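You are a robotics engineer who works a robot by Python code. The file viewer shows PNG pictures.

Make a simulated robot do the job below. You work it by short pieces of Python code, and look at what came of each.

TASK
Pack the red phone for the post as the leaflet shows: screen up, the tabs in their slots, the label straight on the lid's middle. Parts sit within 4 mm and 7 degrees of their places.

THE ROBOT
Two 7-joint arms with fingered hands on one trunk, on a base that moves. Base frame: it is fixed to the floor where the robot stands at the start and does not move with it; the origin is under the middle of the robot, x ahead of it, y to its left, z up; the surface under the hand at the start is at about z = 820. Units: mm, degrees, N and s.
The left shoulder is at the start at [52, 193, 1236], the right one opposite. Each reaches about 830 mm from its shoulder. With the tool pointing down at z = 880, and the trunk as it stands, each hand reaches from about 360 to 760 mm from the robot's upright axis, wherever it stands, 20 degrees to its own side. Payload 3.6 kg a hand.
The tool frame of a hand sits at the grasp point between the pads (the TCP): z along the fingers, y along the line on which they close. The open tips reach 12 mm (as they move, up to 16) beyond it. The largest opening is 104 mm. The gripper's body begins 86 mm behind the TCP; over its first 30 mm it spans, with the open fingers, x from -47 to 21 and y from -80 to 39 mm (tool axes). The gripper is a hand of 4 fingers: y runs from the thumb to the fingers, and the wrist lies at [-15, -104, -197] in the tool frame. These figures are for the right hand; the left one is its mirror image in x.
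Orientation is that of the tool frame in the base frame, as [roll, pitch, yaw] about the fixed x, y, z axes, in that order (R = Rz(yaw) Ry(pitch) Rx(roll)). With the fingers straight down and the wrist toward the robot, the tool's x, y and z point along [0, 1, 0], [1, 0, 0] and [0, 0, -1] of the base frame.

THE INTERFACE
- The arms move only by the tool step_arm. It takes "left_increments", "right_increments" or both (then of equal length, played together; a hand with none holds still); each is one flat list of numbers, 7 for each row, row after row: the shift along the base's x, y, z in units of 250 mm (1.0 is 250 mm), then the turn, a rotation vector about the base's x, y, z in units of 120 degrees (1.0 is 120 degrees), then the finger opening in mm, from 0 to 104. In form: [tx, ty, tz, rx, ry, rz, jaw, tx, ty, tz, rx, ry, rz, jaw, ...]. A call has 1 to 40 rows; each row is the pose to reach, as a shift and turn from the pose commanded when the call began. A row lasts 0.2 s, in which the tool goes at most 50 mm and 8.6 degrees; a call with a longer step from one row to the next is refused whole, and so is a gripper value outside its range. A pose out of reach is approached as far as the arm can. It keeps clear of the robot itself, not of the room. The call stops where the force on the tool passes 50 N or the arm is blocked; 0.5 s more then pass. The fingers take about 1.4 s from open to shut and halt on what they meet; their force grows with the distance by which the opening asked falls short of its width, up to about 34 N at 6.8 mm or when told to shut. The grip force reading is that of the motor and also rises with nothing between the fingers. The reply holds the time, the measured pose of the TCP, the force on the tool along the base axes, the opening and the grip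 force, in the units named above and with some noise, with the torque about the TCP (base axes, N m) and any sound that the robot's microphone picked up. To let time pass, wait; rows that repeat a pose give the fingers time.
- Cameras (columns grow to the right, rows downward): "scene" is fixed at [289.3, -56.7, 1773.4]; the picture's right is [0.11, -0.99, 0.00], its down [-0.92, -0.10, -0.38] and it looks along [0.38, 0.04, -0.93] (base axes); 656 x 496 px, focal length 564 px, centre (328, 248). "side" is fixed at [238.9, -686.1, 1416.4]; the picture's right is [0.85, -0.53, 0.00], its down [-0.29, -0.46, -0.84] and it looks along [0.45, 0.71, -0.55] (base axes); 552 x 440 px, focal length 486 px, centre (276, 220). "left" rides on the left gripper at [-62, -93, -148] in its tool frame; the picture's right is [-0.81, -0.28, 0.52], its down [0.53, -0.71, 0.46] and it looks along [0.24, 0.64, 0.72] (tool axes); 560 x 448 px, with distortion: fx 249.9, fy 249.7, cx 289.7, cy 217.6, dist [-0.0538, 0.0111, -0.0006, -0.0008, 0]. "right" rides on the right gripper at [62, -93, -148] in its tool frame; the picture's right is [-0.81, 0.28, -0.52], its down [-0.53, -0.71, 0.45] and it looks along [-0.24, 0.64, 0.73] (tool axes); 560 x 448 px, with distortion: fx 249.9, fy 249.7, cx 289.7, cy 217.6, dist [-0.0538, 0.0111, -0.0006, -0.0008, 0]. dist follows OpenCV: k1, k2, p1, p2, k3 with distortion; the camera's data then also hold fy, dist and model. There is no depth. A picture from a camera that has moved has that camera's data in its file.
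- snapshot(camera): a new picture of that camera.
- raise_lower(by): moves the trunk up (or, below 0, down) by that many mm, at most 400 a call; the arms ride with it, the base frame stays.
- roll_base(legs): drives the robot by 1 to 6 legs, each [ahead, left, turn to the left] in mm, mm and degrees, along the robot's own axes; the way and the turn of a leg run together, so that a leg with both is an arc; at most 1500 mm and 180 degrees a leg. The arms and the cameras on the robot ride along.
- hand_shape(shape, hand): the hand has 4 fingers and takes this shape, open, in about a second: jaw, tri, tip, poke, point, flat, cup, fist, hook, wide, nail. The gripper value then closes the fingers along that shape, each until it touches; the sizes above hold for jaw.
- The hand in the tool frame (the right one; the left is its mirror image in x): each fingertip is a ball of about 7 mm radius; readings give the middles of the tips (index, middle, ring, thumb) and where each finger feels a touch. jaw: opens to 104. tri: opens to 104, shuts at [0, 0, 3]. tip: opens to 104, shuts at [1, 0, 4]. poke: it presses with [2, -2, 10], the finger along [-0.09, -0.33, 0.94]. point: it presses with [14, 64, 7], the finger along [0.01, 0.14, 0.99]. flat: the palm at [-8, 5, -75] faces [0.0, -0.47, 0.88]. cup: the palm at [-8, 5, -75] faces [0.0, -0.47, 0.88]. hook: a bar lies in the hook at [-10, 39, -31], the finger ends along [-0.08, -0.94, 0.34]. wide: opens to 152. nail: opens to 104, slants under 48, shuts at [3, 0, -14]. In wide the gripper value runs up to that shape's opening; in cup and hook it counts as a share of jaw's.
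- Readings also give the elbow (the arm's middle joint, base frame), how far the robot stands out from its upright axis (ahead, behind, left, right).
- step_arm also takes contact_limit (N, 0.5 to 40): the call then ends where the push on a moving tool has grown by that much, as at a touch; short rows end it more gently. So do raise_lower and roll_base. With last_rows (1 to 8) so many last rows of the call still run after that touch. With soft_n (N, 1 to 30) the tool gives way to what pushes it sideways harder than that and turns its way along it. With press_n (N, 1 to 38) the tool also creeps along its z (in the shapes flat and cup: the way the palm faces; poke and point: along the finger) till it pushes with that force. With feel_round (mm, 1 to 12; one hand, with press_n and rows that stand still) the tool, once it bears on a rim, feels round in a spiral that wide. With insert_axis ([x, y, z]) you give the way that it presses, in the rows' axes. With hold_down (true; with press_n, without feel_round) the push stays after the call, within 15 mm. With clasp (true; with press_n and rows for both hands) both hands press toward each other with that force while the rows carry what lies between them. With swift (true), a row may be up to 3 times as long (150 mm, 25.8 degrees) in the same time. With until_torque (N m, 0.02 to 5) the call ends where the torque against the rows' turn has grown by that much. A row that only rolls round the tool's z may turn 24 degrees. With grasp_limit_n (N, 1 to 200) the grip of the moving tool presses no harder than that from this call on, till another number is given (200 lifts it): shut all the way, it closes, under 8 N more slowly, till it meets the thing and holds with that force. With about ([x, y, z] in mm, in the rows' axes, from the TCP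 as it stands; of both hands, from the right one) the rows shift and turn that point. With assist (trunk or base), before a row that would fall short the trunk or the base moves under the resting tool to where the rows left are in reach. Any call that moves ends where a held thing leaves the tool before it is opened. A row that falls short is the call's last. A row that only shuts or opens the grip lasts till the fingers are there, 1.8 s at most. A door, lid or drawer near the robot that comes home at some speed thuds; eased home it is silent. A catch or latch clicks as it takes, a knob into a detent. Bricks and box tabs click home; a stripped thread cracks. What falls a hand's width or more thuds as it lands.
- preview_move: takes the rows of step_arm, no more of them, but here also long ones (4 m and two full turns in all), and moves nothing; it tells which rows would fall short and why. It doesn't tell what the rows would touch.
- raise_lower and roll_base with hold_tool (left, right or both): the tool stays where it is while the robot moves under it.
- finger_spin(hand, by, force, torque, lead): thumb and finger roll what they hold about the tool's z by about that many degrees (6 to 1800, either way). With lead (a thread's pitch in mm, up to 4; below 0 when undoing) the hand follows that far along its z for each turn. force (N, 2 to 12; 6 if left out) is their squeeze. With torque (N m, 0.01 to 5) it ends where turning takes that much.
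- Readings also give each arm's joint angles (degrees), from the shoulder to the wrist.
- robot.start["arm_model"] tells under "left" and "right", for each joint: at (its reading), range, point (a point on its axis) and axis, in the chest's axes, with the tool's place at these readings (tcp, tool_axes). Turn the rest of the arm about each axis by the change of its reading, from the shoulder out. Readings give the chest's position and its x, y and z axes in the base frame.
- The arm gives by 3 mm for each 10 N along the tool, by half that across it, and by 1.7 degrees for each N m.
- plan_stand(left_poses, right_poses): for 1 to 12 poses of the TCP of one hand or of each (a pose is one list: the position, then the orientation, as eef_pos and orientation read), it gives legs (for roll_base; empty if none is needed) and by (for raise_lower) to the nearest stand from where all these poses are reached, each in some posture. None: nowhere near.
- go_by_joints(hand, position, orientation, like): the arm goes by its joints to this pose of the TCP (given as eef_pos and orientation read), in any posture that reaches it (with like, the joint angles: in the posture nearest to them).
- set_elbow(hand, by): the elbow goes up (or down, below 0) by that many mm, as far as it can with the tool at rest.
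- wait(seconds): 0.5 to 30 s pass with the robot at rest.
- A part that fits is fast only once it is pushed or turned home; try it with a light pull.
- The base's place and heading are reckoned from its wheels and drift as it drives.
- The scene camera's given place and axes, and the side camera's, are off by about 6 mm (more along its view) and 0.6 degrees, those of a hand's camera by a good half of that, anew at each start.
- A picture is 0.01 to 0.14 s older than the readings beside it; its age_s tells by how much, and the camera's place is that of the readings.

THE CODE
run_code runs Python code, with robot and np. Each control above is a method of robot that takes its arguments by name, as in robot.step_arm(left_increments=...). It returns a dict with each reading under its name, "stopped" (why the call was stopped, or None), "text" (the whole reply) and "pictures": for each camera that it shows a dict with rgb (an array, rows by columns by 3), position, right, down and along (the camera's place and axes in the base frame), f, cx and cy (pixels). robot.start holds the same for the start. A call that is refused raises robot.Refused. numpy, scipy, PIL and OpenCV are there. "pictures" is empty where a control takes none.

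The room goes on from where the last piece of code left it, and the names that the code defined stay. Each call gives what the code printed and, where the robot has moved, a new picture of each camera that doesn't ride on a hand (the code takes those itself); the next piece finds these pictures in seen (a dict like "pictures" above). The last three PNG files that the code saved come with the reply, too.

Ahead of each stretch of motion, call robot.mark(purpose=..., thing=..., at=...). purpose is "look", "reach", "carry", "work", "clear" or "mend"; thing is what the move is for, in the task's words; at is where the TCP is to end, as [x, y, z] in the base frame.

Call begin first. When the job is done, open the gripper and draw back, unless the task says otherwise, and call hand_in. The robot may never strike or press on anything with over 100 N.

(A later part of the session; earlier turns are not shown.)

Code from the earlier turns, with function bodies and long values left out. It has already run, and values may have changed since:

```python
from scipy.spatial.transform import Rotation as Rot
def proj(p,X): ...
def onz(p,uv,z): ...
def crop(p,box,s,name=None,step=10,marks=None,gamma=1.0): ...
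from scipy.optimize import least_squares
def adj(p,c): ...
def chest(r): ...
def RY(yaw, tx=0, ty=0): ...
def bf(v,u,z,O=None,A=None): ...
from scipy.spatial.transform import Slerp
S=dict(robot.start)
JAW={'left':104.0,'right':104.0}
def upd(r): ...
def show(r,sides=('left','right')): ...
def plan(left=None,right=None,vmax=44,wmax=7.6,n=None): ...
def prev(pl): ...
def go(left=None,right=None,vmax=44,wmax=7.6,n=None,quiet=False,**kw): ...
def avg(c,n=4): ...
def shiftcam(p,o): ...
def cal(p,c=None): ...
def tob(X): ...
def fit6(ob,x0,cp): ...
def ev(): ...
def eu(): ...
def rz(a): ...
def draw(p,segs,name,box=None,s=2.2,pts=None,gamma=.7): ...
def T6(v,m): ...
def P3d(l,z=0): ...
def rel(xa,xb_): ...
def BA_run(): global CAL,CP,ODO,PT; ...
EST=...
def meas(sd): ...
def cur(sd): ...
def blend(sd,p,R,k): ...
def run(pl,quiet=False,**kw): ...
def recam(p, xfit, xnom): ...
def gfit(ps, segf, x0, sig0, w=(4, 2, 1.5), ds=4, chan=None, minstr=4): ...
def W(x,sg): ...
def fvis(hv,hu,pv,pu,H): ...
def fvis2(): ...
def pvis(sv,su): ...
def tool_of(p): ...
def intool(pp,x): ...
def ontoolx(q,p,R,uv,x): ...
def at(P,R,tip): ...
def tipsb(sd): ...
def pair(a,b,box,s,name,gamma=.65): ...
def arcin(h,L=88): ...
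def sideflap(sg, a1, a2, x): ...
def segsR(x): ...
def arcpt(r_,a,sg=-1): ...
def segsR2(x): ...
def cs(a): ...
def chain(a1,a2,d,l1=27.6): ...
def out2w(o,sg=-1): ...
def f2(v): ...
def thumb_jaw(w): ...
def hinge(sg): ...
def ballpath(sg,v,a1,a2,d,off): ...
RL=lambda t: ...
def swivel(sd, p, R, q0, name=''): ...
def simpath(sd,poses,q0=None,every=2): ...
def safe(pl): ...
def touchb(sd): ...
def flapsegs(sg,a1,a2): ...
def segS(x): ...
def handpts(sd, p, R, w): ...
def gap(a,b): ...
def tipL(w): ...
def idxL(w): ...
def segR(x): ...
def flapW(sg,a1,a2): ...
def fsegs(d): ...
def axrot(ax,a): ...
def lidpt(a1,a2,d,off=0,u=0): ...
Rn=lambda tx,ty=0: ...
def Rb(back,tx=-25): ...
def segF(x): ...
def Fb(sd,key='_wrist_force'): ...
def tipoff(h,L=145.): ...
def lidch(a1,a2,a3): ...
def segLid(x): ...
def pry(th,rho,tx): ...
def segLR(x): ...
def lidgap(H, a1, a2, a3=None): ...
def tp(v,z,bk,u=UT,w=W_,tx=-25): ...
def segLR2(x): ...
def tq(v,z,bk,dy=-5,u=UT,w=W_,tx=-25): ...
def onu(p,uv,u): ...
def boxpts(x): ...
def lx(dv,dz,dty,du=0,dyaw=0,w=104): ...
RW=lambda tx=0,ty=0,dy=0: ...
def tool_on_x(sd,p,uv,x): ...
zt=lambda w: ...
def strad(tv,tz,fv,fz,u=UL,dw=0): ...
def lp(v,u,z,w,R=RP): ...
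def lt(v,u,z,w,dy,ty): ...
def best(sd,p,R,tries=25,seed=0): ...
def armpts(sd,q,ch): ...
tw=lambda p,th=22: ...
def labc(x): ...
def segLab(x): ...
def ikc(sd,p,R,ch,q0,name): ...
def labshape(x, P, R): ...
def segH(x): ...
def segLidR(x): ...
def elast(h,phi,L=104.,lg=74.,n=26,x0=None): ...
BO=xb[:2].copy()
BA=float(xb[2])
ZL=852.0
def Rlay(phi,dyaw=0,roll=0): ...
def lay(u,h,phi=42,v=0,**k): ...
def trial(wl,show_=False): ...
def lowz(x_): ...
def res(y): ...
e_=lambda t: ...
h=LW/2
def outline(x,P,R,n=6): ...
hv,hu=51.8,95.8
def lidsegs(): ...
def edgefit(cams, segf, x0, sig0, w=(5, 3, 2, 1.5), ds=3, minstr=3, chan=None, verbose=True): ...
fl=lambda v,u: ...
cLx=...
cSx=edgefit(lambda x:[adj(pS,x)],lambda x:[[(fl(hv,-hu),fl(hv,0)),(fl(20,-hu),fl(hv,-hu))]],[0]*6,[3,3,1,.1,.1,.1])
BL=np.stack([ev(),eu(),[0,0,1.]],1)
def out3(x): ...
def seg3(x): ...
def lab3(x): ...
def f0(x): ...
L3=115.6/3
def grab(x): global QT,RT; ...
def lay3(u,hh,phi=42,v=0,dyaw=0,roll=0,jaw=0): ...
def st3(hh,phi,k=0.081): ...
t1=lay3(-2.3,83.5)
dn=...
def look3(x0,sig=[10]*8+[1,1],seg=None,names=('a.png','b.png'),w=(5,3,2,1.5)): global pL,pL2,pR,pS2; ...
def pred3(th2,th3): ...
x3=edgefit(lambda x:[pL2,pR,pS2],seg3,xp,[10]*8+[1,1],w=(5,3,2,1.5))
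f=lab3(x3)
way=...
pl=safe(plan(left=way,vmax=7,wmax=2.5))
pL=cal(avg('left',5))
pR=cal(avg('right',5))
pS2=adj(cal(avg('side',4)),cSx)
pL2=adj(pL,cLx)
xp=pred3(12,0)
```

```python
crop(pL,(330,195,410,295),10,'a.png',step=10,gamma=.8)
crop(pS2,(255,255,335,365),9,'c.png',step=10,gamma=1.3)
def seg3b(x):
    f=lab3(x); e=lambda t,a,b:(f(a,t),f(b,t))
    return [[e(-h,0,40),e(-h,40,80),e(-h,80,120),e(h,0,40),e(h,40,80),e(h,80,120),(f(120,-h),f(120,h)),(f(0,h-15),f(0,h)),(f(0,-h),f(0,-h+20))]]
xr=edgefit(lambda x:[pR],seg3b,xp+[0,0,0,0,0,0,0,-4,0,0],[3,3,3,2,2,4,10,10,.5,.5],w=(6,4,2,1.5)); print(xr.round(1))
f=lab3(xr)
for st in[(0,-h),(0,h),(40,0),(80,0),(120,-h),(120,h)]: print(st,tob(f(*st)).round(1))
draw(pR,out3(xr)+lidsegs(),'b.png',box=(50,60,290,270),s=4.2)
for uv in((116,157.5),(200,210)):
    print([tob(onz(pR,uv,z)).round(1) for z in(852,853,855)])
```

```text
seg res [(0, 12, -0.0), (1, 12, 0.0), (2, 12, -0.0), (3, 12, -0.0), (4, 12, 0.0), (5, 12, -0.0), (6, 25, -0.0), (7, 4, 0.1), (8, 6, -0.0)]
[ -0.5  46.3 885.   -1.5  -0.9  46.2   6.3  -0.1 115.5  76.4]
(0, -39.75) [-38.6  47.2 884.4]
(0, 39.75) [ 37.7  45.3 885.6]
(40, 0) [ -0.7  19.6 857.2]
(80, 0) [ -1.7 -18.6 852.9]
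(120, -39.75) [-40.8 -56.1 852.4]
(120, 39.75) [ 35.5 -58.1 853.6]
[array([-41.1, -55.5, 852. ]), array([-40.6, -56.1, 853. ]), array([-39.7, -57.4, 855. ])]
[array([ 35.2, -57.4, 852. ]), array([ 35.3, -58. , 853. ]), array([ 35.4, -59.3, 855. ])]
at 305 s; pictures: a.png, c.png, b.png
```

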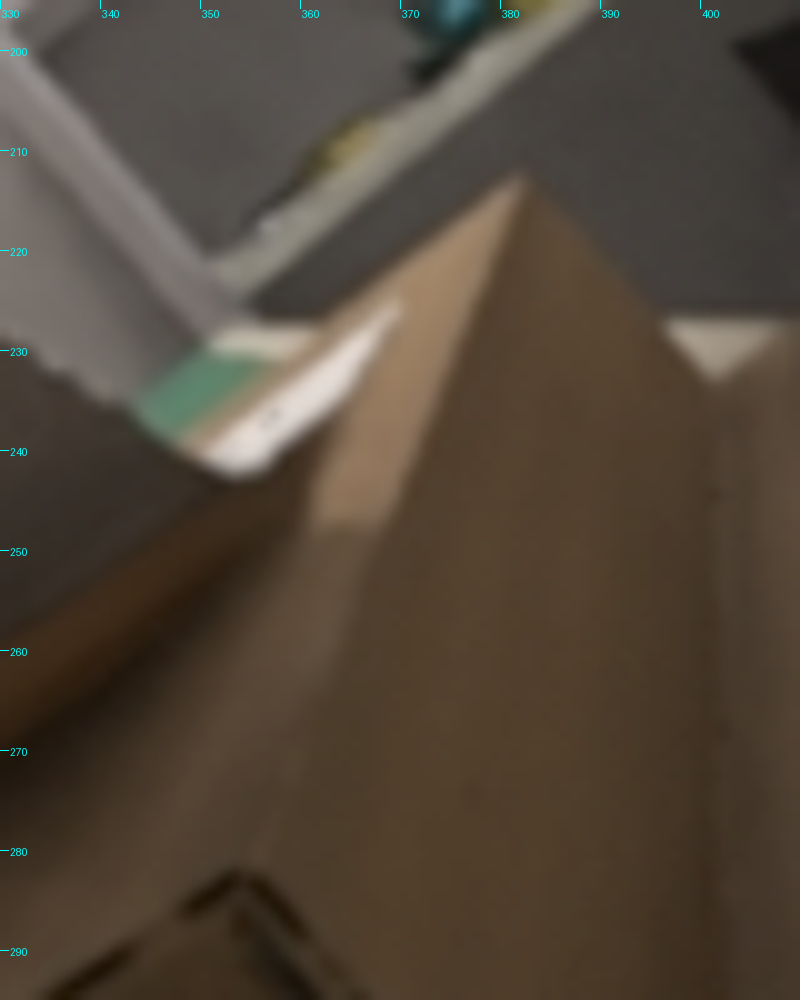

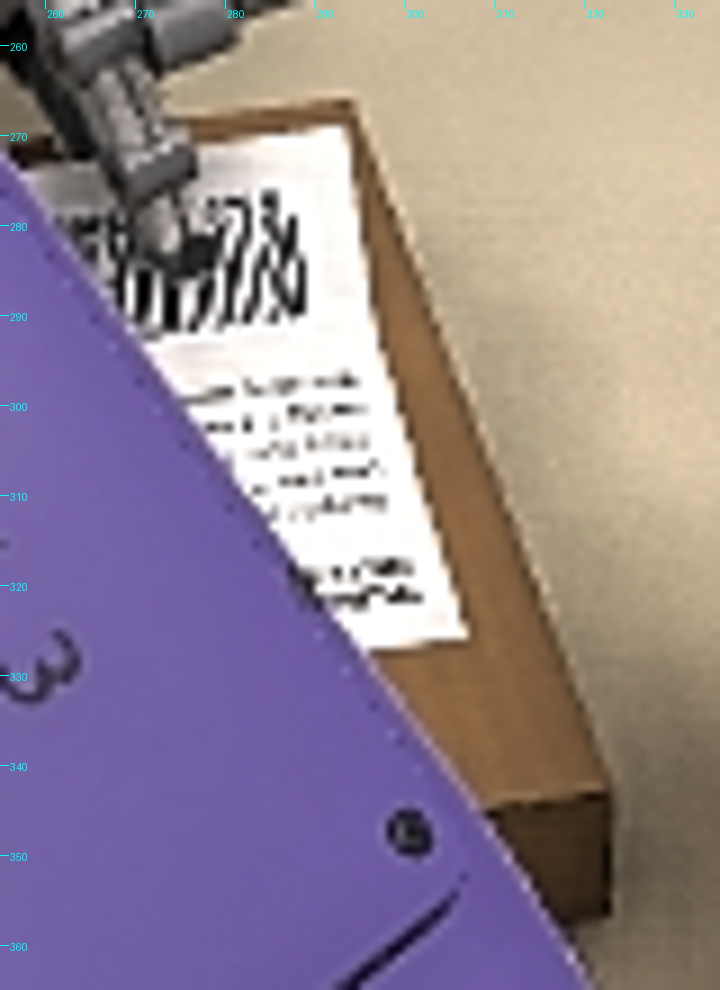

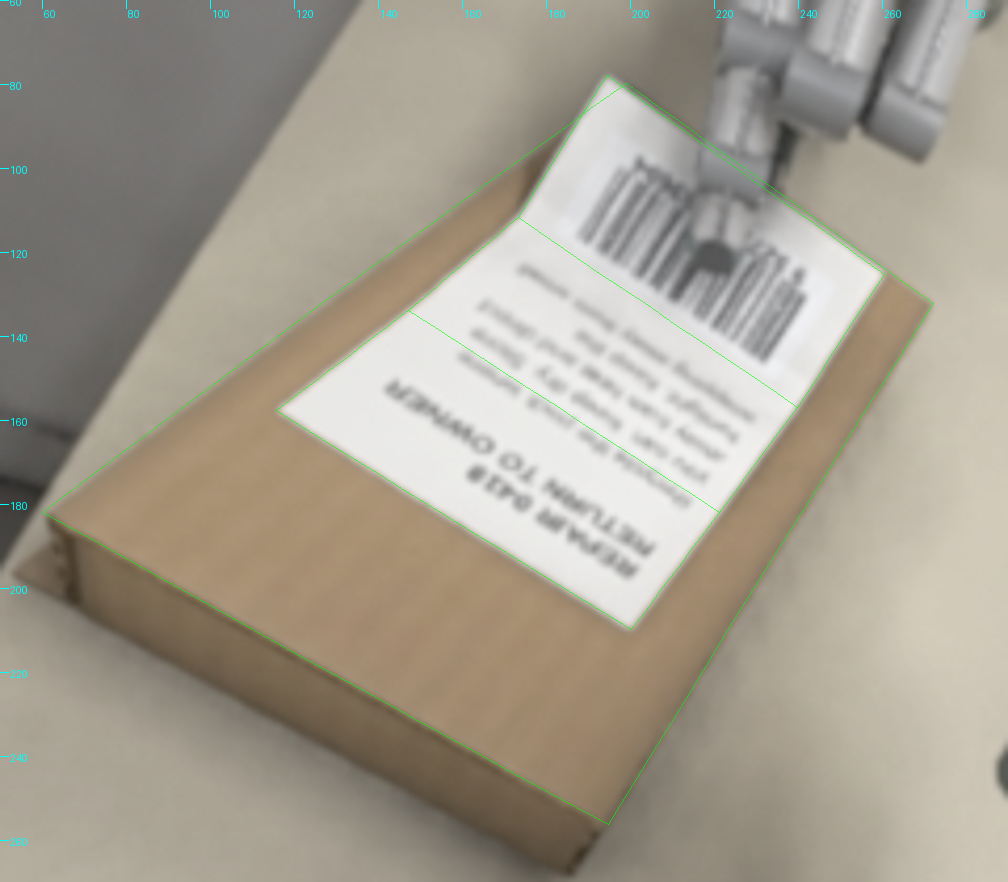

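```python
PK=np.array([2,-2,10.])
def pk(v,u,z,yaw=160,tx=-12,ty=0,jaw=0):
    R=RY(yaw,tx,ty); return (at(bf(v,u,z),R,PK),R,jaw)
AL=armpts('left',S['left_joint angles'],chest(S))
for yaw,tx in((160,0),(160,-12),(150,-12),(140,-12),(160,-19)):
    pl=plan(right=[pk(20,-48,ZL+32,yaw,tx),pk(0,-38,ZL+12,yaw,tx)]); o=simpath('right',pl['right'],every=0)
    p,R,_=pl['right'][-1]
    H=handpts('right',p,R,0); HLf=handpts('left',*meas('left'),0)
    print(yaw,tx,len(o),o[-1][0].round(),round(max(e[1] for e in o),3),'elbow',o[-1][2].round(),'gap',gap(H,HLf),'cam',tob(p+R@[62,-93,-148]).round(),'wrist',tob(p+R@[-15,-104,-197]).round())
    o2=simpath('right',plan(right=[pk(0,-38,ZL+12,yaw,tx),pk(0,50,ZL,yaw,tx)])['right'],every=0); print('      to u=50',o2[-1][0].round(),round(o2[-1][1],3))
print(S['trunk tr'] if 'trunk tr' in S else [k for k in S])
```

```text
160 0 5 [-13.  46.  11. 140.  56. -64. -19.] 0.0 elbow [ 342. -524. 1046.] gap (np.float64(-5.3), 5, 2) cam [ -60. -129. 1022.] wrist [  17. -140. 1071.]
      to u=50 [ 12.  39. -11. 132.  45. -72. -11.] 0.0
160 -12 5 [-21.  36.  20. 137.  68. -55. -39.] 0.0 elbow [ 281. -512. 1036.] gap (np.float64(3.2), 5, 3) cam [ -60. -160. 1000.] wrist [  16. -181. 1045.]
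      to u=50 [  0.  33.   1. 132.  52. -60. -26.] 0.0
150 -12 5 [-23.  31.  20. 140.  57. -53. -29.] 0.0 elbow [ 253. -498. 1029.] gap (np.float64(5.5), 5, 2) cam [ -81. -147. 1000.] wrist [  -9. -182. 1045.]
      to u=50 [ -3.  26.   2. 135.  40. -61. -19.] 0.0
140 -12 6 [-23.  22.  19. 143.  46. -54. -22.] 0.023 elbow [ 222. -468. 1014.] gap (np.float64(7.1), 5, 14) cam [ -98. -132. 1000.] wrist [ -33. -178. 1045.]
      to u=50 [ -5.  16.   2. 138.  28. -63. -14.] 0.0
160 -19 5 [-23.  31.  23. 133.  79. -52. -52.] 0.0 elbow [ 254. -499. 1031.] gap (np.float64(7.8), 5, 3) cam [ -61. -175.  984.] wrist [  16. -202. 1027.]
      to u=50 [ -5.  29.   5. 130.  60. -54. -37.] 0.0
['stopped', 'text', 't', 'left_eef_pos', 'left_orientation', 'left_wrist_force', 'left_moment', 'left_grip_width', 'left_grasp_force', 'left_shape', 'left_fingertips', 'left_joint angles', 'left_elbow', 'right_eef_pos', 'right_orientation', 'right_wrist_force', 'right_moment', 'right_grip_width', 'right_grasp_force', 'right_shape', 'right_fingertips', 'right_joint angles', 'right_elbow', 'trunk travel left (down, up)', 'robot x, y, heading', 'stands out', 'chest position', 'chest axes', 'pictures', 'arm_model', "left joints allow a turn about the tool's z of", 'left_touch', 'left_mean force', 'right_mean force', 'stopped in row 5 (left hand)', 'stopped in row 3 (left hand)', "right joints allow a turn about the tool's z of", 'left_still pressing with', 'right_touch', 'stopped in row 4 (right hand)', 'right_still pressing with', 'the left forearm leant on something, up to 24 N', 'stops so far', 'stopped in row 7 (left hand)', 'the left forearm leant on something, up to 14 N', 'the left forearm leant on something, up to 13 N', 'stopped in row 2 (left hand)', 'stopped in row 5 (right hand)', 'taken',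 'heard', 'stopped in row 4 (left hand)', 'stopped in row 1 (right hand)']
at 305 s; pictures: none, as the robot has not moved
```

```python
tp=pk(0,-38,ZL+14,160,-15,jaw=104)
robot.mark(purpose='reach',thing='label',at=[round(float(a)) for a in tp[0]])
r=upd(robot.hand_shape(shape='poke',hand='right')); JAW['right']=104; show(r,['right'])
EST['right']=meas('right')
P,R=cur('left') if 'cur' in globals() else meas('left')
Q=P+R@QT; R2=rz(1.5)@R; lc=(at(Q+0.6*ev()-0.5*eu(),R2,QT),R2,0)
pl=safe(plan(left=[lc],right=[pk(45,-58,ZL+34,160,-8,jaw=104),tp],vmax=30,wmax=5)); prev(pl)
print([tob(p[0]+p[1]@PK).round() for p in pl['right']])
```

```text
t 306.4 stopped None
  right [641.3, -283.4, 891.9] [179.9, 0.0, 159.7] F [-0.4, 0.1, -0.1] M [-0.02, 0.01, 0.04] w 0.1 0.0 
     q [-11.3, 52.7, 26.1, 121.7, 78.8, -65.3, -36.7] elb [373.0, -538.6, 1072.3] tips [[2.2, 6.4, 5.5], [-8.1, -3.5, -44.7], [-24.8, -6.9, -50.8], [10.1, -0.3, -39.1]]
  > left_touch: [[-1.5, 0.0, 2.9], -, -, [-0.6, -1.2, 2.9]]
  > stops so far: 1
left elbow y max 130 err 0.0 q end [  55.   -0.  -48.   54.  117.  -85. -109.]
rows {'left': 6, 'right': 6} every row is in reach
left fingertips at the last pose, as now bent (base frame): [[575.0, -141.0, 876.0], [589.0, -88.0, 908.0], [605.0, -84.0, 913.0], [578.0, -134.0, 869.0]]
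right fingertips at the last pose, as now bent (base frame): [[552.0, -198.0, 871.0], [554.0, -223.0, 917.0], [568.0, -233.0, 923.0], [538.0, -211.0, 912.0]]
[array([ 97., -79., 884.]), array([ 73., -69., 886.]), array([ 49., -60., 886.]), array([ 25., -49., 881.]), array([  8., -42., 872.]), array([  0., -38., 866.])]
at 306 s; pictures: scene, side
```

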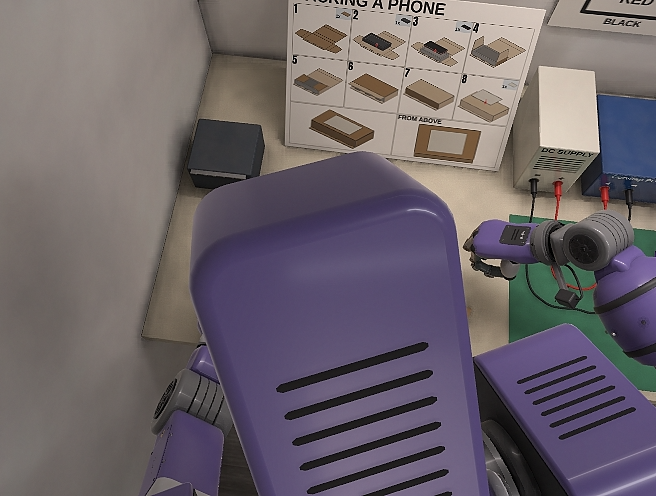

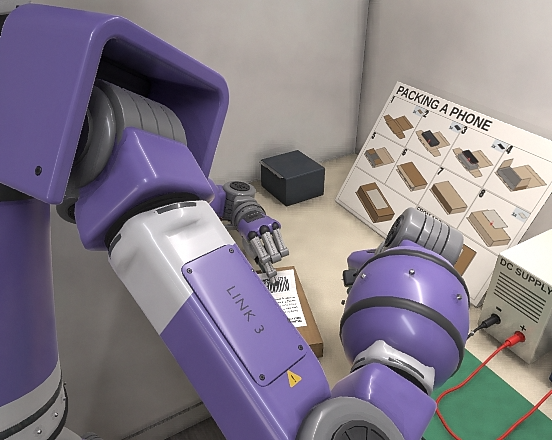

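```python
r=run(pl)
pR=cal(avg('right',5)); pL=cal(avg('left',4))
xp=xr.copy(); xp[3]+=1.5; xp[0]+=.2
draw(pR,out3(xp)+lidsegs(),'b.png',box=(60,60,460,448),s=2.6); crop(pL,(220,100,480,400),3.4,'a.png',step=20,gamma=.8)
```

```text
t 308.1 stopped None
  left [577.3, -136.4, 875.4] [125.5, -7.7, -7.6] F [-0.2, 0.5, -0.9] M [0.0, -0.01, -0.02] w 0.2 9.9 
     q [54.8, -0.3, -48.2, 53.9, 116.9, -85.5, -108.8] elb [344.5, 129.7, 987.3] tips [[-2.5, 4.1, 4.0], [9.4, -3.7, -58.2], [25.4, -3.5, -65.2], [-0.9, -6.2, 2.1]]
  right [550.3, -205.8, 876.0] [165.0, 0.3, 159.9] F [0.0, -0.2, -1.1] M [0.03, 0.01, 0.01] w 0.1 0.0 
     q [-22.7, 34.7, 21.8, 135.9, 72.4, -52.6, -43.3] elb [268.3, -510.1, 1036.0] tips [[1.8, 1.1, 2.3], [-8.2, -4.1, -46.9], [-24.7, -7.1, -55.8], [5.7, -3.0, -40.9]]
  > left_touch: [[-1.0, 0.2, 2.7], -, -, [-0.9, -0.6, 2.6]]
  > left joints allow a turn about the tool's z of: [70.0, -70.0]
  > right joints allow a turn about the tool's z of: [30.0, -220.0]
  > stops so far: 1
at 308 s; pictures: scene, side, b.png, a.png
```

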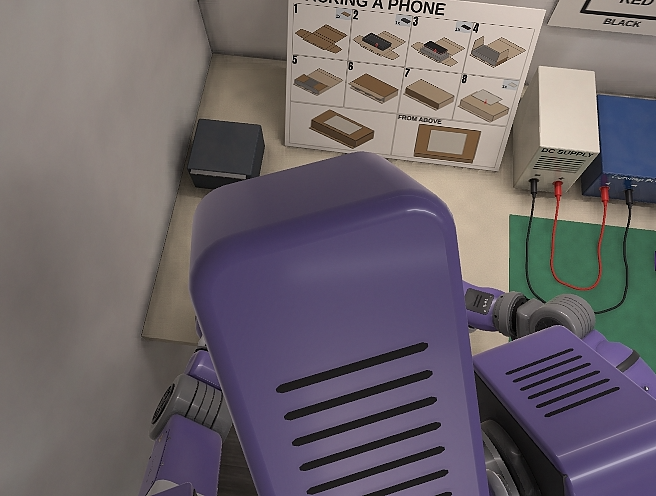

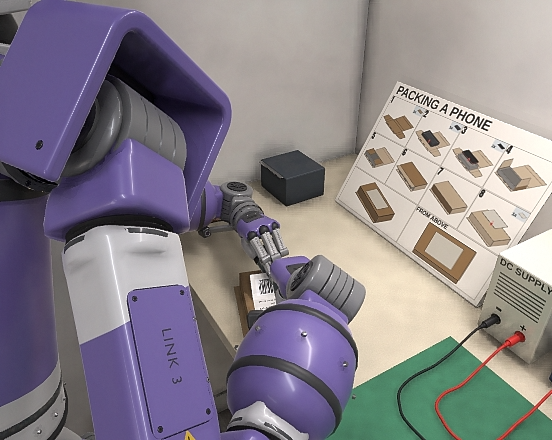

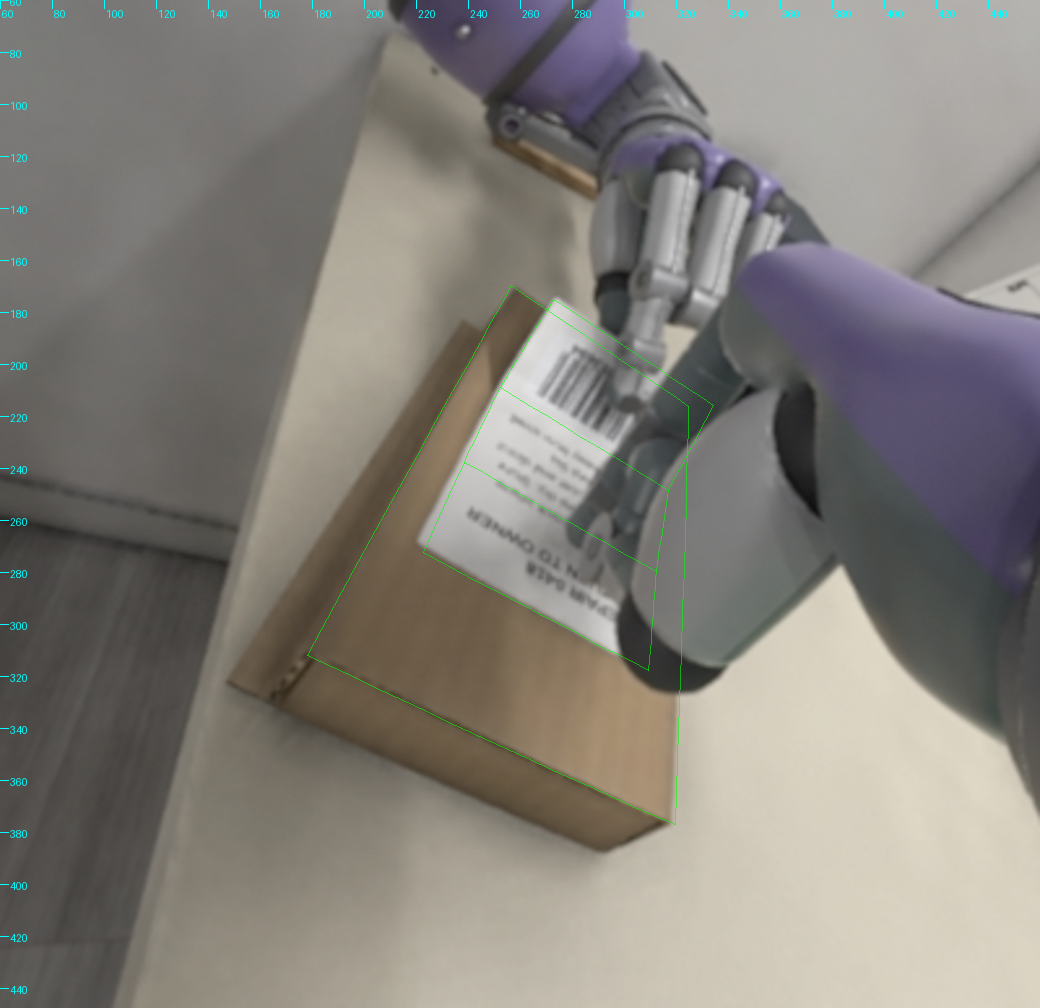

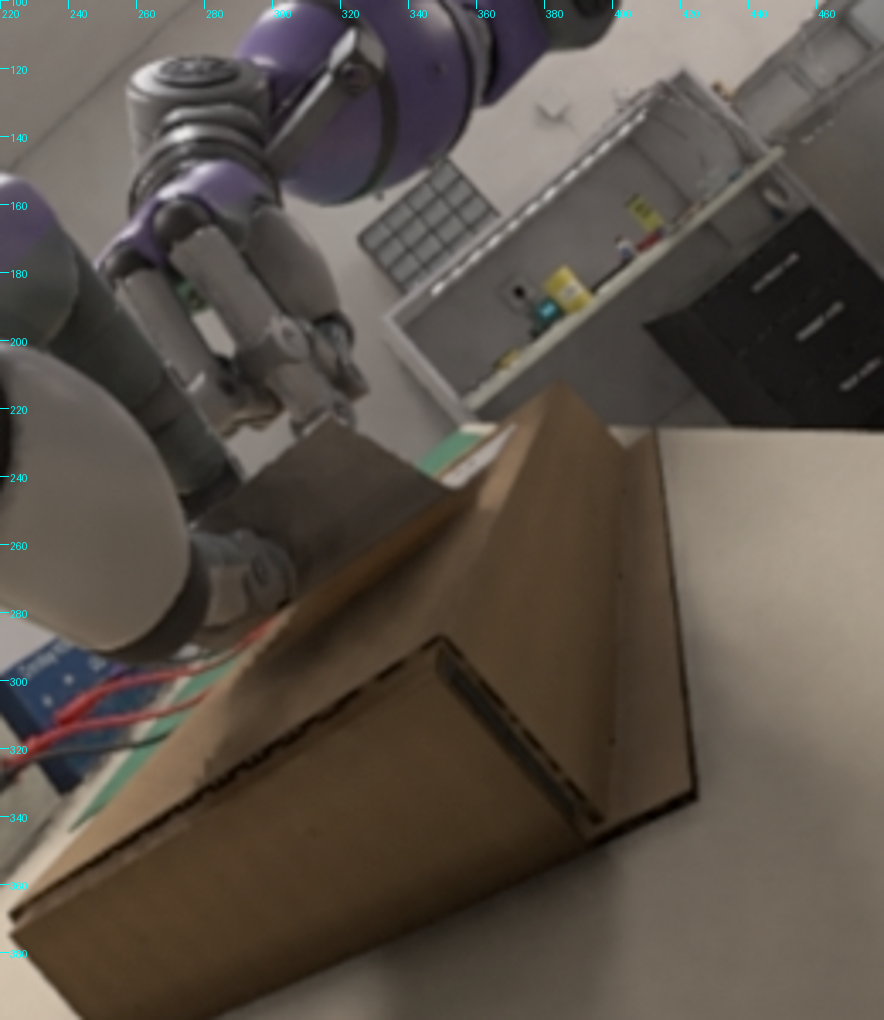

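```python
cRx=edgefit(lambda x:[adj(pR,x)],lambda x:[[(fl(-hv,-hu),fl(-hv,-60)),(fl(-hv,30),fl(-hv,hu)),(fl(-hv,-hu),fl(hv,-hu)),(fl(hv,-hu),fl(hv,-65)),(fl(-hv,hu),fl(-35,hu))]],[0]*6,[1.5,1.5,1.5,.2,.2,.2],w=(3,2,1.5),minstr=2); print(cRx.round(2)); pR2=adj(pR,cRx)
def seg3c(x):
    f=lab3(x); e=lambda t,a,b:(f(a,t),f(b,t))
    return [[e(-h,0,40),e(-h,40,80),e(-h,80,120),(f(120,-h),f(120,h-15)),(f(0,-h),f(0,-h+20))]]
for p_ in(pR,pR2):
    print([tob(onz(p_,(220,268),z)).round(1) for z in(852,853)])
    xx=edgefit(lambda x:[p_],seg3c,xr,[2,2,.7,2,.5,2,2,.3,.3,.1],w=(5,3,2,1.5)); print(xx.round(1))
    f=lab3(xx); print([tob(f(*st)).round(1) for st in[(0,0),(40,0),(80,0),(120,-h),(120,h)]])
draw(pR2,out3(xx)+lidsegs(),'b.png',box=(140,150,340,400),s=4.4); crop(pR,(140,150,340,400),4.4,'a.png',step=20)
```

```text
seg res [(0, 10, -0.1), (1, 21, 0.1), (2, 34, -0.0), (3, 10, -0.0), (4, 5, -0.0)]
[-1.12 -0.21 -1.22  0.01  0.19 -0.7 ]
[array([-41. , -54.4, 852. ]), array([-41.1, -55.2, 853. ])]
   seg res [(0, 12, -0.1), (1, 12, 0.1), (2, 12, 0.0), (3, 20, -0.0), (4, 5, -0.0)]
[  0.   46.7 885.2  -1.7  -0.8  45.8   6.1  -0.1 115.5  76.4]
[array([  0. ,  46.7, 885.2]), array([ -0.4,  19.9, 857.6]), array([ -1.4, -18.4, 853.5]), array([-40.7, -55.8, 853. ]), array([ 35.6, -58. , 854.1])]
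[array([-41.1, -55.2, 852. ]), array([-41.2, -56. , 853. ])]
   seg res [(0, 12, -0.1), (1, 12, 0.1), (2, 12, -0.0), (3, 20, -0.0), (4, 5, 0.0)]
[ -0.8  46.7 885.2  -1.3  -1.1  45.6   6.6  -0.  115.5  76.4]
[array([ -0.8,  46.7, 885.2]), array([ -0.9,  19.7, 857.7]), array([ -1.7, -18.5, 853.3]), array([-40.7, -56.2, 852.6]), array([ 35.7, -57.8, 854.1])]
at 308 s; pictures: b.png, a.png
```

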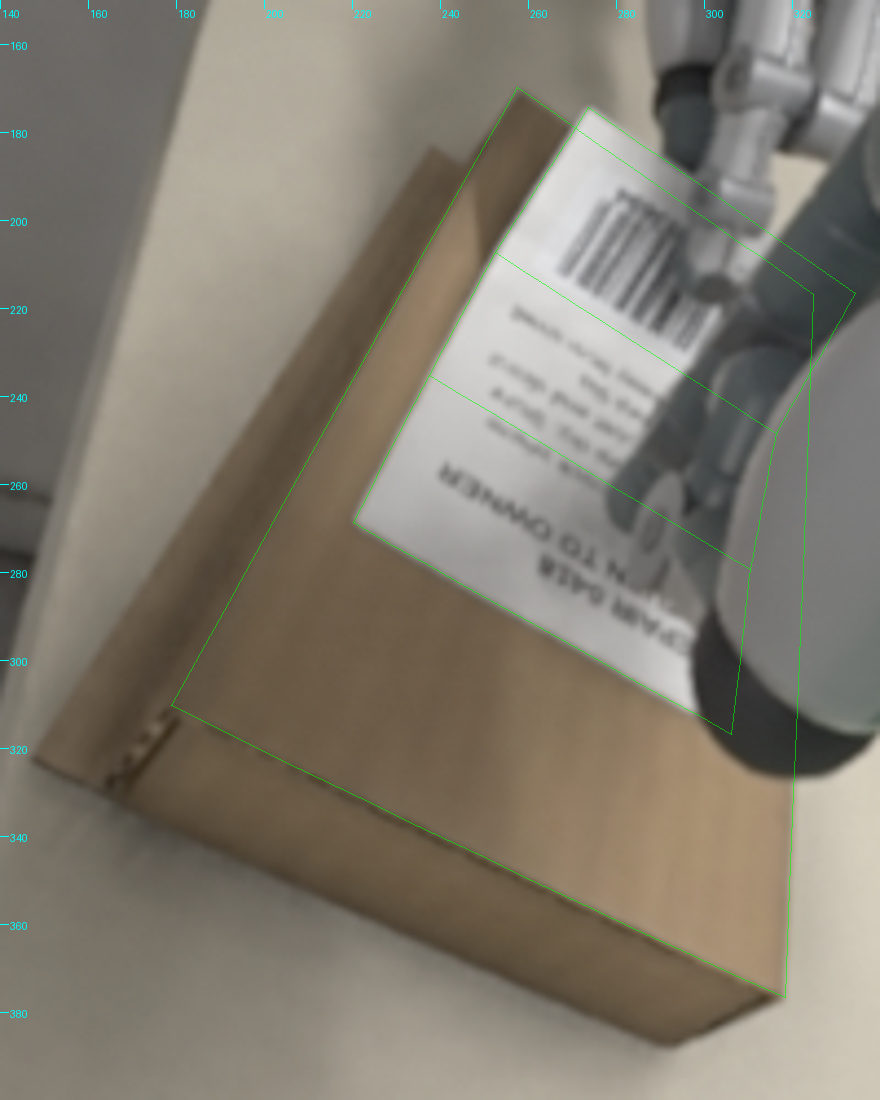

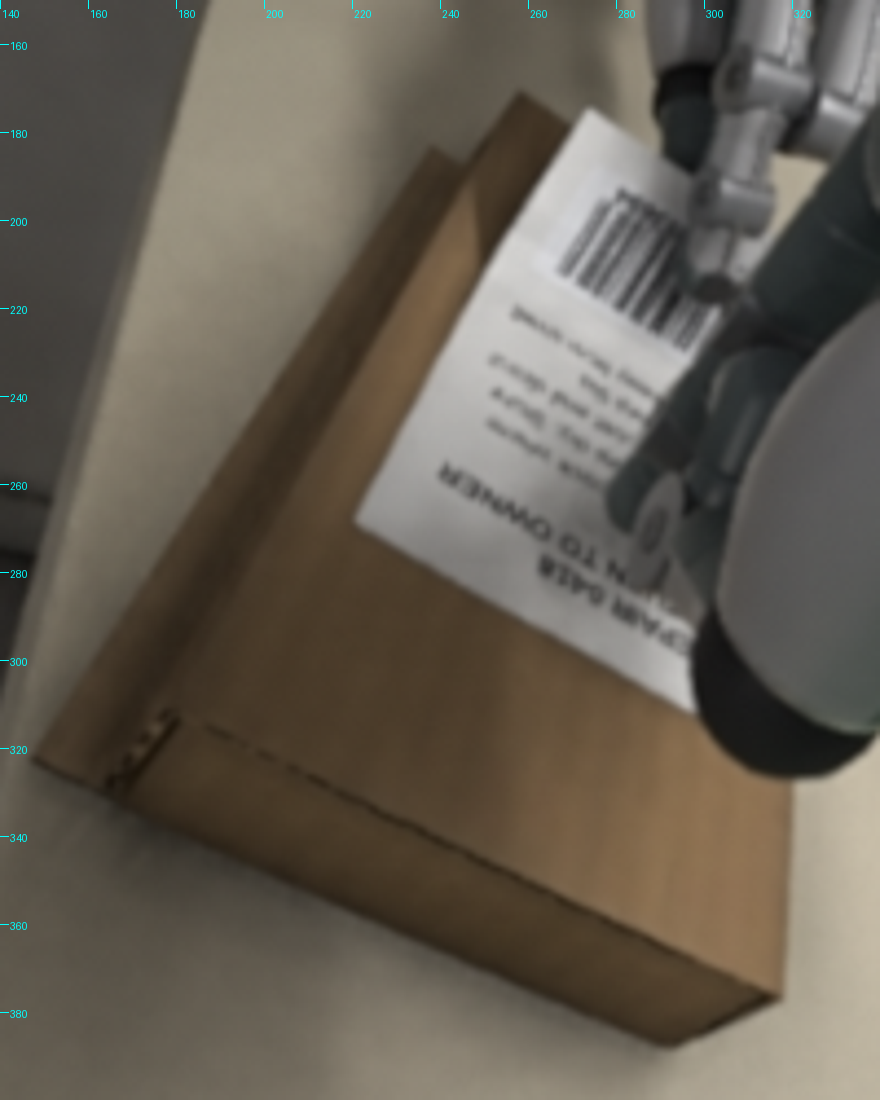

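```python
td=pk(-2,-38,ZL-3,160,-15,jaw=104)
robot.mark(purpose='work',thing='label',at=[round(float(a)) for a in td[0]])
r=go(right=[td],vmax=5,contact_limit=2.5)
P,R=meas('right'); print('tip',tob(P+R@np.array(S['right_fingertips'][0])).round(1))
r=run({'right':[(P,R,104)]*4},press_n=6,insert_axis=[0,0,-1],hold_down=True)
P,R=meas('right'); print('tip',tob(P+R@np.array(S['right_fingertips'][0])).round(1))
pR=cal(avg('right',4)); pL=cal(avg('left',4)); crop(pR,(140,130,380,400),3.6,'b.png',step=20); crop(pL,(220,140,440,380),4,'a.png',step=20,gamma=.8)
```

```text
t 309.6 stopped stopped in row 5 (right hand): the force on the tool changed by as much as was asked; the commanded pose now lies on the row's line, as far along as the tool got
  right [549.5, -205.5, 863.4] [165.0, 0.3, 159.9] F [-0.5, 0.2, 0.3] M [-0.02, -0.02, -0.01] w 0.1 0.0 
     q [-22.1, 33.4, 20.1, 133.9, 71.9, -52.1, -45.6] elb [268.5, -505.3, 1032.8] tips [[1.8, 1.1, 2.3], [-8.2, -4.1, -46.9], [-24.7, -7.1, -55.8], [5.7, -3.0, -40.9]]
  > left_touch: [[-0.8, 0.3, 2.6], -, -, [-0.2, -0.5, 3.3]]
  > right joints allow a turn about the tool's z of: [40.0, -230.0]
  > stops so far: 1
  > stopped in row 5 (right hand): the force on the tool changed by as much as was asked; the commanded pose now lies on the row's line, as far along as the tool got
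tip [ -1.8 -37.8 861.5]
t 310.6 stopped None
  right [549.6, -203.9, 862.1] [164.8, 0.1, 159.8] F [0.1, -0.1, 6.3] M [0.06, 0.03, -0.01] w 0.1 0.1 
     q [-22.0, 33.3, 19.9, 133.6, 72.1, -51.8, -46.0] elb [265.9, -504.0, 1033.0] tips [[1.8, 1.1, 2.3], [-8.2, -4.1, -46.9], [-24.7, -7.1, -55.8], [5.7, -3.0, -40.9]]
  > left_mean force: [0.13, -0.43, -0.26]
  > left_touch: [[-1.4, -1.0, 3.4], -, -, [-0.8, -1.0, 3.5]]
  > right_mean force: [-0.45, -0.2, 4.29]
  > right_still pressing with: 6
  > right_touch: [[5.4, 4.6, 11.3], -, -, -]
  > right joints allow a turn about the tool's z of: [40.0, -230.0]
  > stops so far: 1
tip [ -2.3 -36.3 860.2]
at 311 s; pictures: scene, side, b.png, a.png
```

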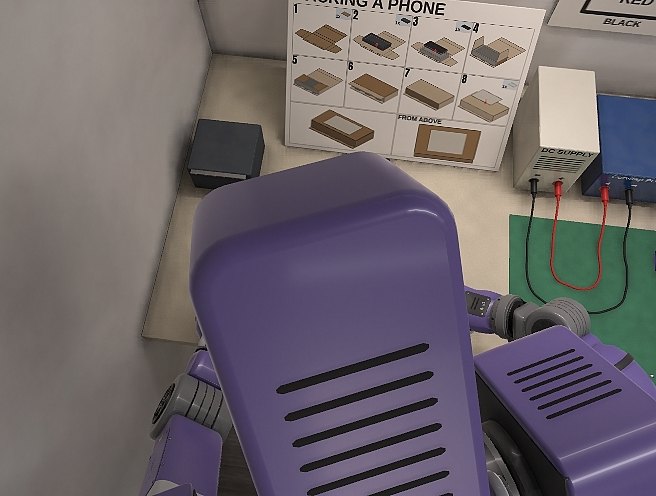

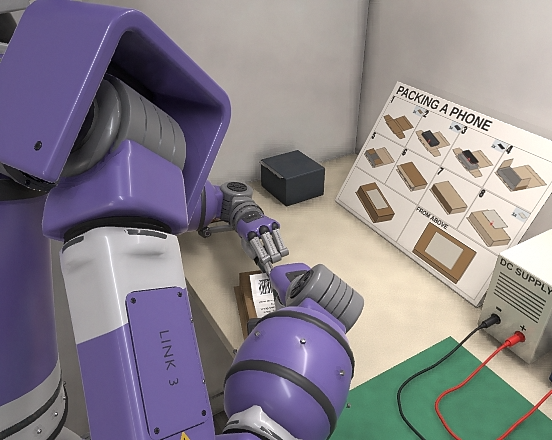

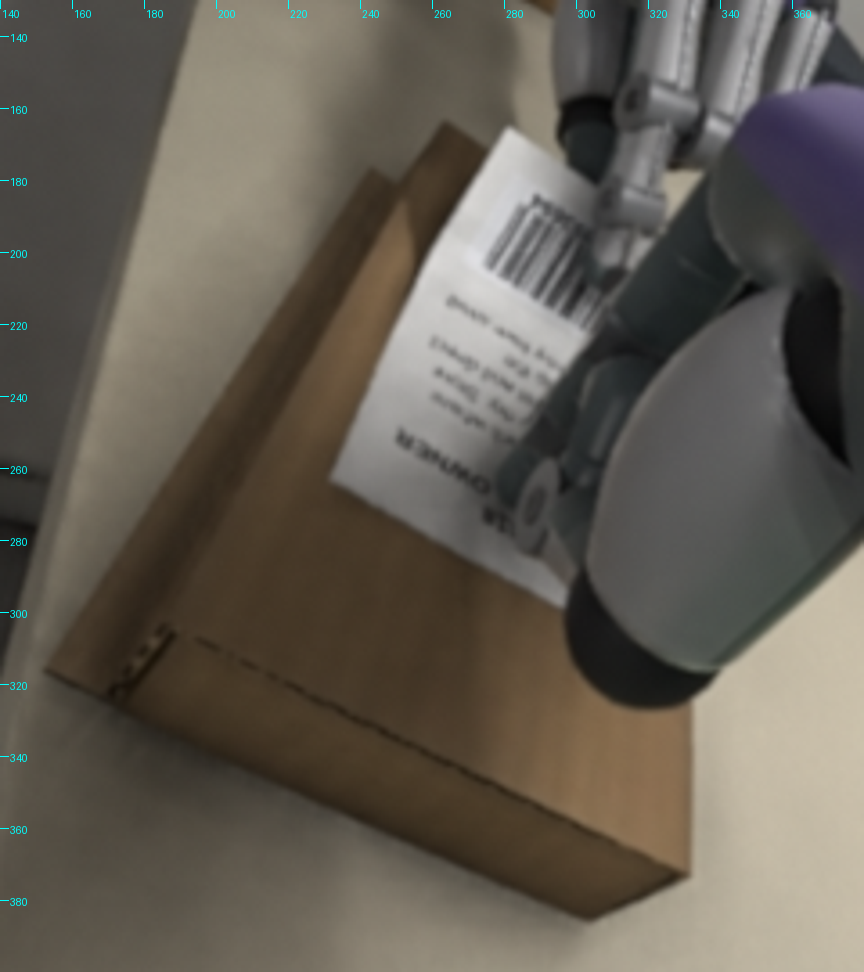

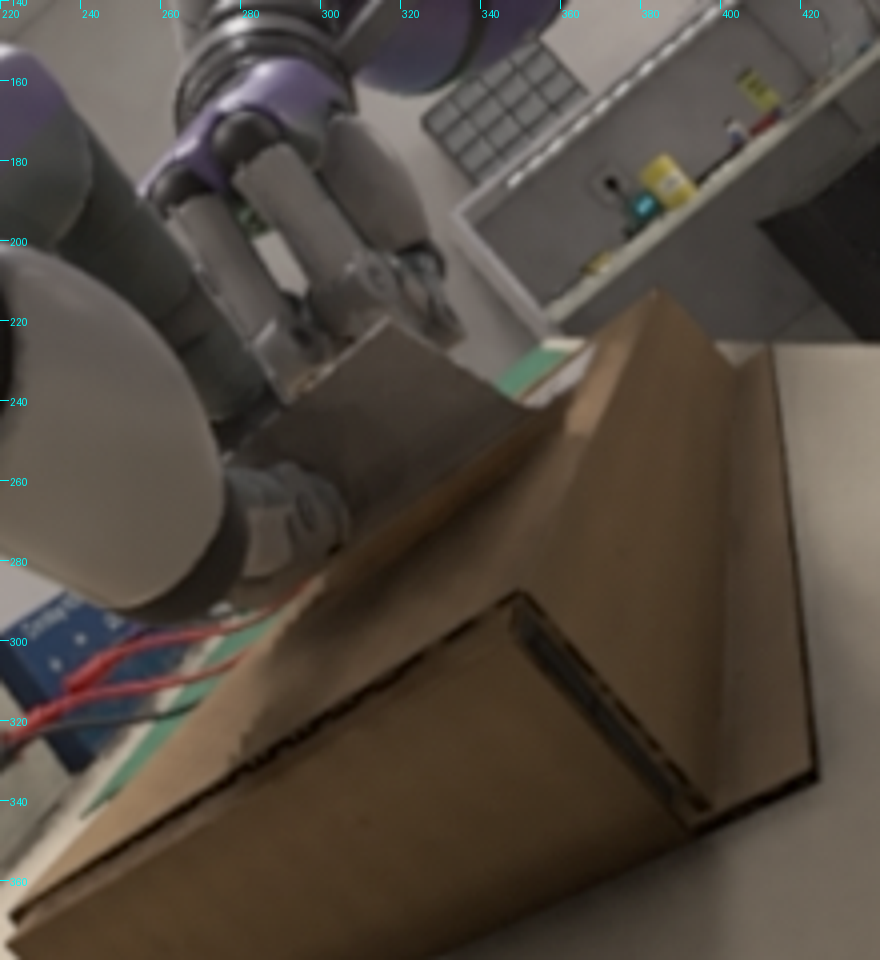

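```python
P,R=cur('left'); up=np.array([0,0,1.])
R3=axrot(ev(),12)@R
print('z axis',(BL.T@R[:,2]).round(2),(BL.T@R3[:,2]).round(2))
if R3[2,2]>R[2,2]: R3=axrot(ev(),-12)@R
ps=[(P+1*eu()+1.5*up,R,6),(P+3*eu()+3*up,R,10),(P+8*eu()+6*up,R,12),(P+15*eu()+9.5*up,R,14),(P+24*eu()+14*up,R,16),(P+35*eu()+20*up,R,18)]
sl=Slerp([0,1],Rot.from_matrix([R,R3])) if 'Slerp' in globals() else None
if sl is None:
    from scipy.spatial.transform import Slerp; sl=Slerp([0,1],Rot.from_matrix([R,R3]))
for du,dz,a,j in((50,30,.15,22),(68,46,.4,26),(84,64,.7,30),(94,78,.92,32),(97,83,1,32)): ps.append((P+du*eu()+dz*up,sl(a).as_matrix(),j))
pl=safe({'left':ps}); prev(pl)
robot.mark(purpose='clear',thing='label',at=[round(float(a)) for a in ps[-1][0]])
r=run(pl); show(r,['right'])
pR=cal(avg('right',4)); pL=cal(avg('left',4)); crop(pR,(140,130,380,400),3.6,'b.png',step=20); crop(pL,(220,180,500,448),3.6,'a.png',step=20,gamma=.8)
```

```text
z axis [ 0.25 -0.78 -0.58] [ 0.25 -0.64 -0.72]
left elbow y max 200 err 0.001 q end [ 66.  10. -46.  67. 116. -88. -94.]
rows {'left': 11} every row is in reach
left fingertips at the last pose, as now bent (base frame): [[607.0, -49.0, 958.0], [619.0, -4.0, 1000.0], [634.0, -1.0, 1007.0], [610.0, -42.0, 953.0]]
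t 314.0 stopped None
  left [610.2, -44.0, 958.9] [137.6, -10.1, -9.5] F [-1.0, 0.0, 0.0] M [-0.02, 0.02, 0.02] w 33.8 0.1 
     q [64.9, 9.4, -44.8, 67.7, 114.4, -88.3, -93.7] elb [359.4, 196.2, 1025.6] tips [[-0.4, 23.4, 4.4], [8.8, -2.9, -47.7], [24.6, -7.3, -56.9], [-0.1, -25.2, 2.1]]
  > left_touch: [-, -, -, [0.5, -17.8, 2.4]]
  > right_still pressing with: 6
  > right_touch: [[4.6, 3.0, 10.4], -, -, -]
  > left joints allow a turn about the tool's z of: [90.0, -240.0]
  > stops so far: 1
t 314.0 stopped None
  right [550.7, -204.0, 861.8] [164.6, 0.1, 159.7] F [-0.1, 0.7, 9.5] M [0.07, -0.03, 0.01] w 0.1 0.0 
     q [-22.1, 33.2, 19.8, 133.5, 72.2, -51.6, -46.2] elb [261.9, -506.0, 1034.8] tips [[2.4, -1.3, 3.0], [-8.2, -4.1, -46.9], [-24.7, -7.1, -55.8], [5.7, -3.0, -40.9]]
  > left_touch: [-, -, -, [0.5, -17.8, 2.4]]
  > right_still pressing with: 6
  > right_touch: [[4.6, 3.0, 10.4], -, -, -]
  > left joints allow a turn about the tool's z of: [90.0, -240.0]
  > stops so far: 1
at 314 s; pictures: scene, side, b.png, a.png
```

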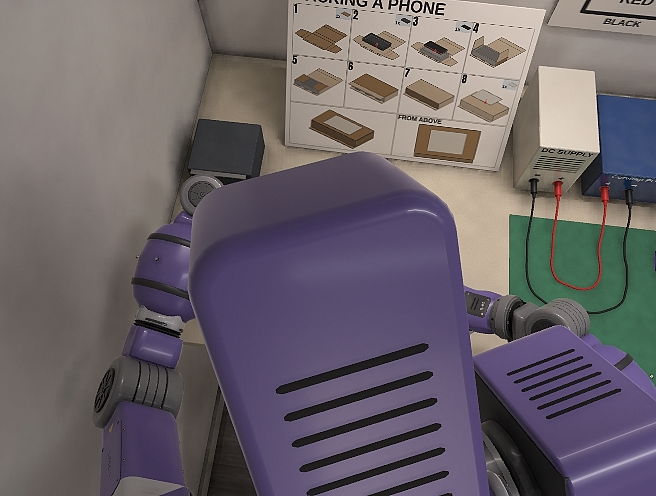

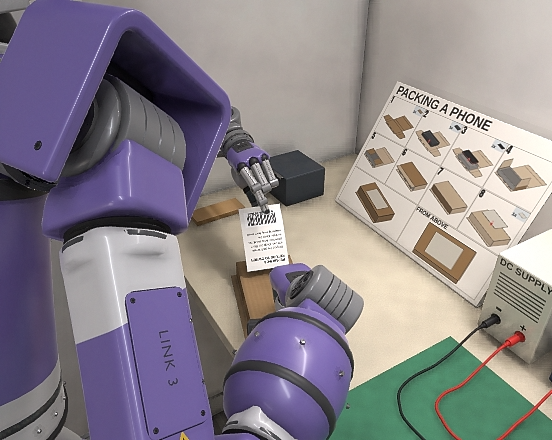

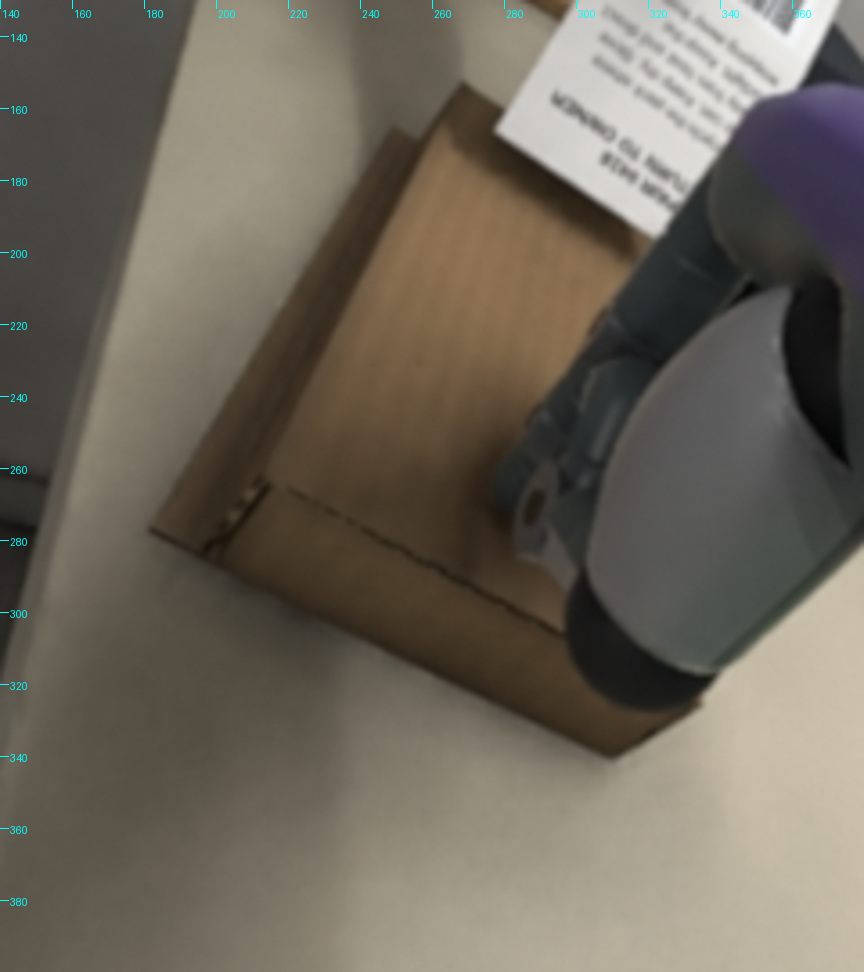

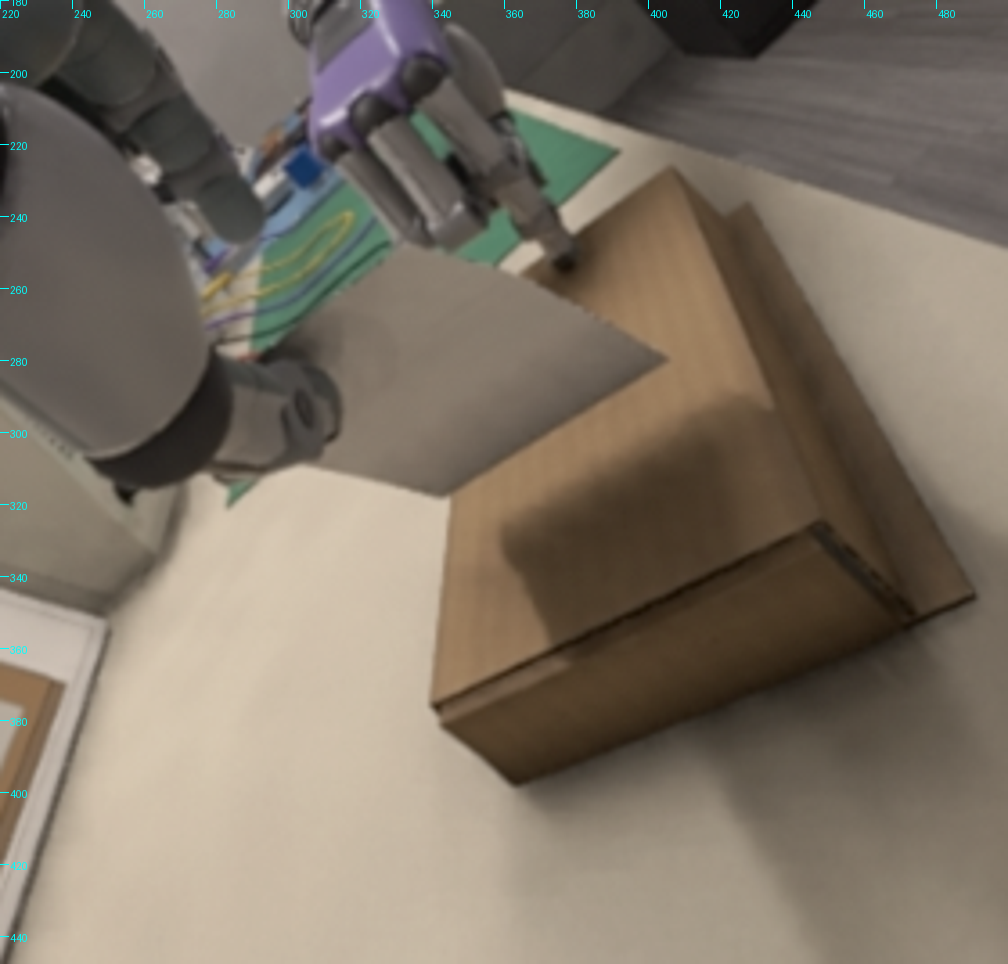

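```python
pR=cal(avg('right',6)); pL=cal(avg('left',6)); pS=adj(cal(avg('side',6)),cSx)
BO_old,BA_old=BO.copy(),BA
cr=[((268.5,153.5),(-hv,hu)),((213,262.5),(-hv,-hu)),((334.5,325.5),(hv,-hu))]
cl=[((406.5,207),(-hv,-hu)),((447.5,304.5),(-hv,hu)),((340,356),(hv,hu))]
for p_,c_ in((pR,cr),(pL,cl)):
    o=least_squares(lambda x:np.concatenate([proj(p_,bf(v,u,ZL,x[:2],x[2])[None])[0]-uv for uv,(v,u) in c_]),np.r_[BO,BA]); print(o.x.round(1),tob(np.r_[o.x[:2],0]).round(1),o.fun.round(1))
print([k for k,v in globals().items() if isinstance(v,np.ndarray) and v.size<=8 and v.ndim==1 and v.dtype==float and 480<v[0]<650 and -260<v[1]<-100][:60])
crop(pS,(190,150,350,350),5,'c.png',step=20); crop(pL,(240,210,440,380),5,'a.png',step=20,gamma=.7); crop(pR,(200,0,460,260),3.8,'b.png',step=20)
```

```text
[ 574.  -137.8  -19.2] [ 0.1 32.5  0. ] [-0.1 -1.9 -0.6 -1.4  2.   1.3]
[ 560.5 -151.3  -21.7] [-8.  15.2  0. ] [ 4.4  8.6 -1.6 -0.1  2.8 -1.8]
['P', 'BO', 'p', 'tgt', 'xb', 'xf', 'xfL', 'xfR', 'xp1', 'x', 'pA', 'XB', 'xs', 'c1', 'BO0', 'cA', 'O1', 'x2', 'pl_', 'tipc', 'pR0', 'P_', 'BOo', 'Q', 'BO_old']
at 314 s; pictures: c.png, a.png, b.png
```

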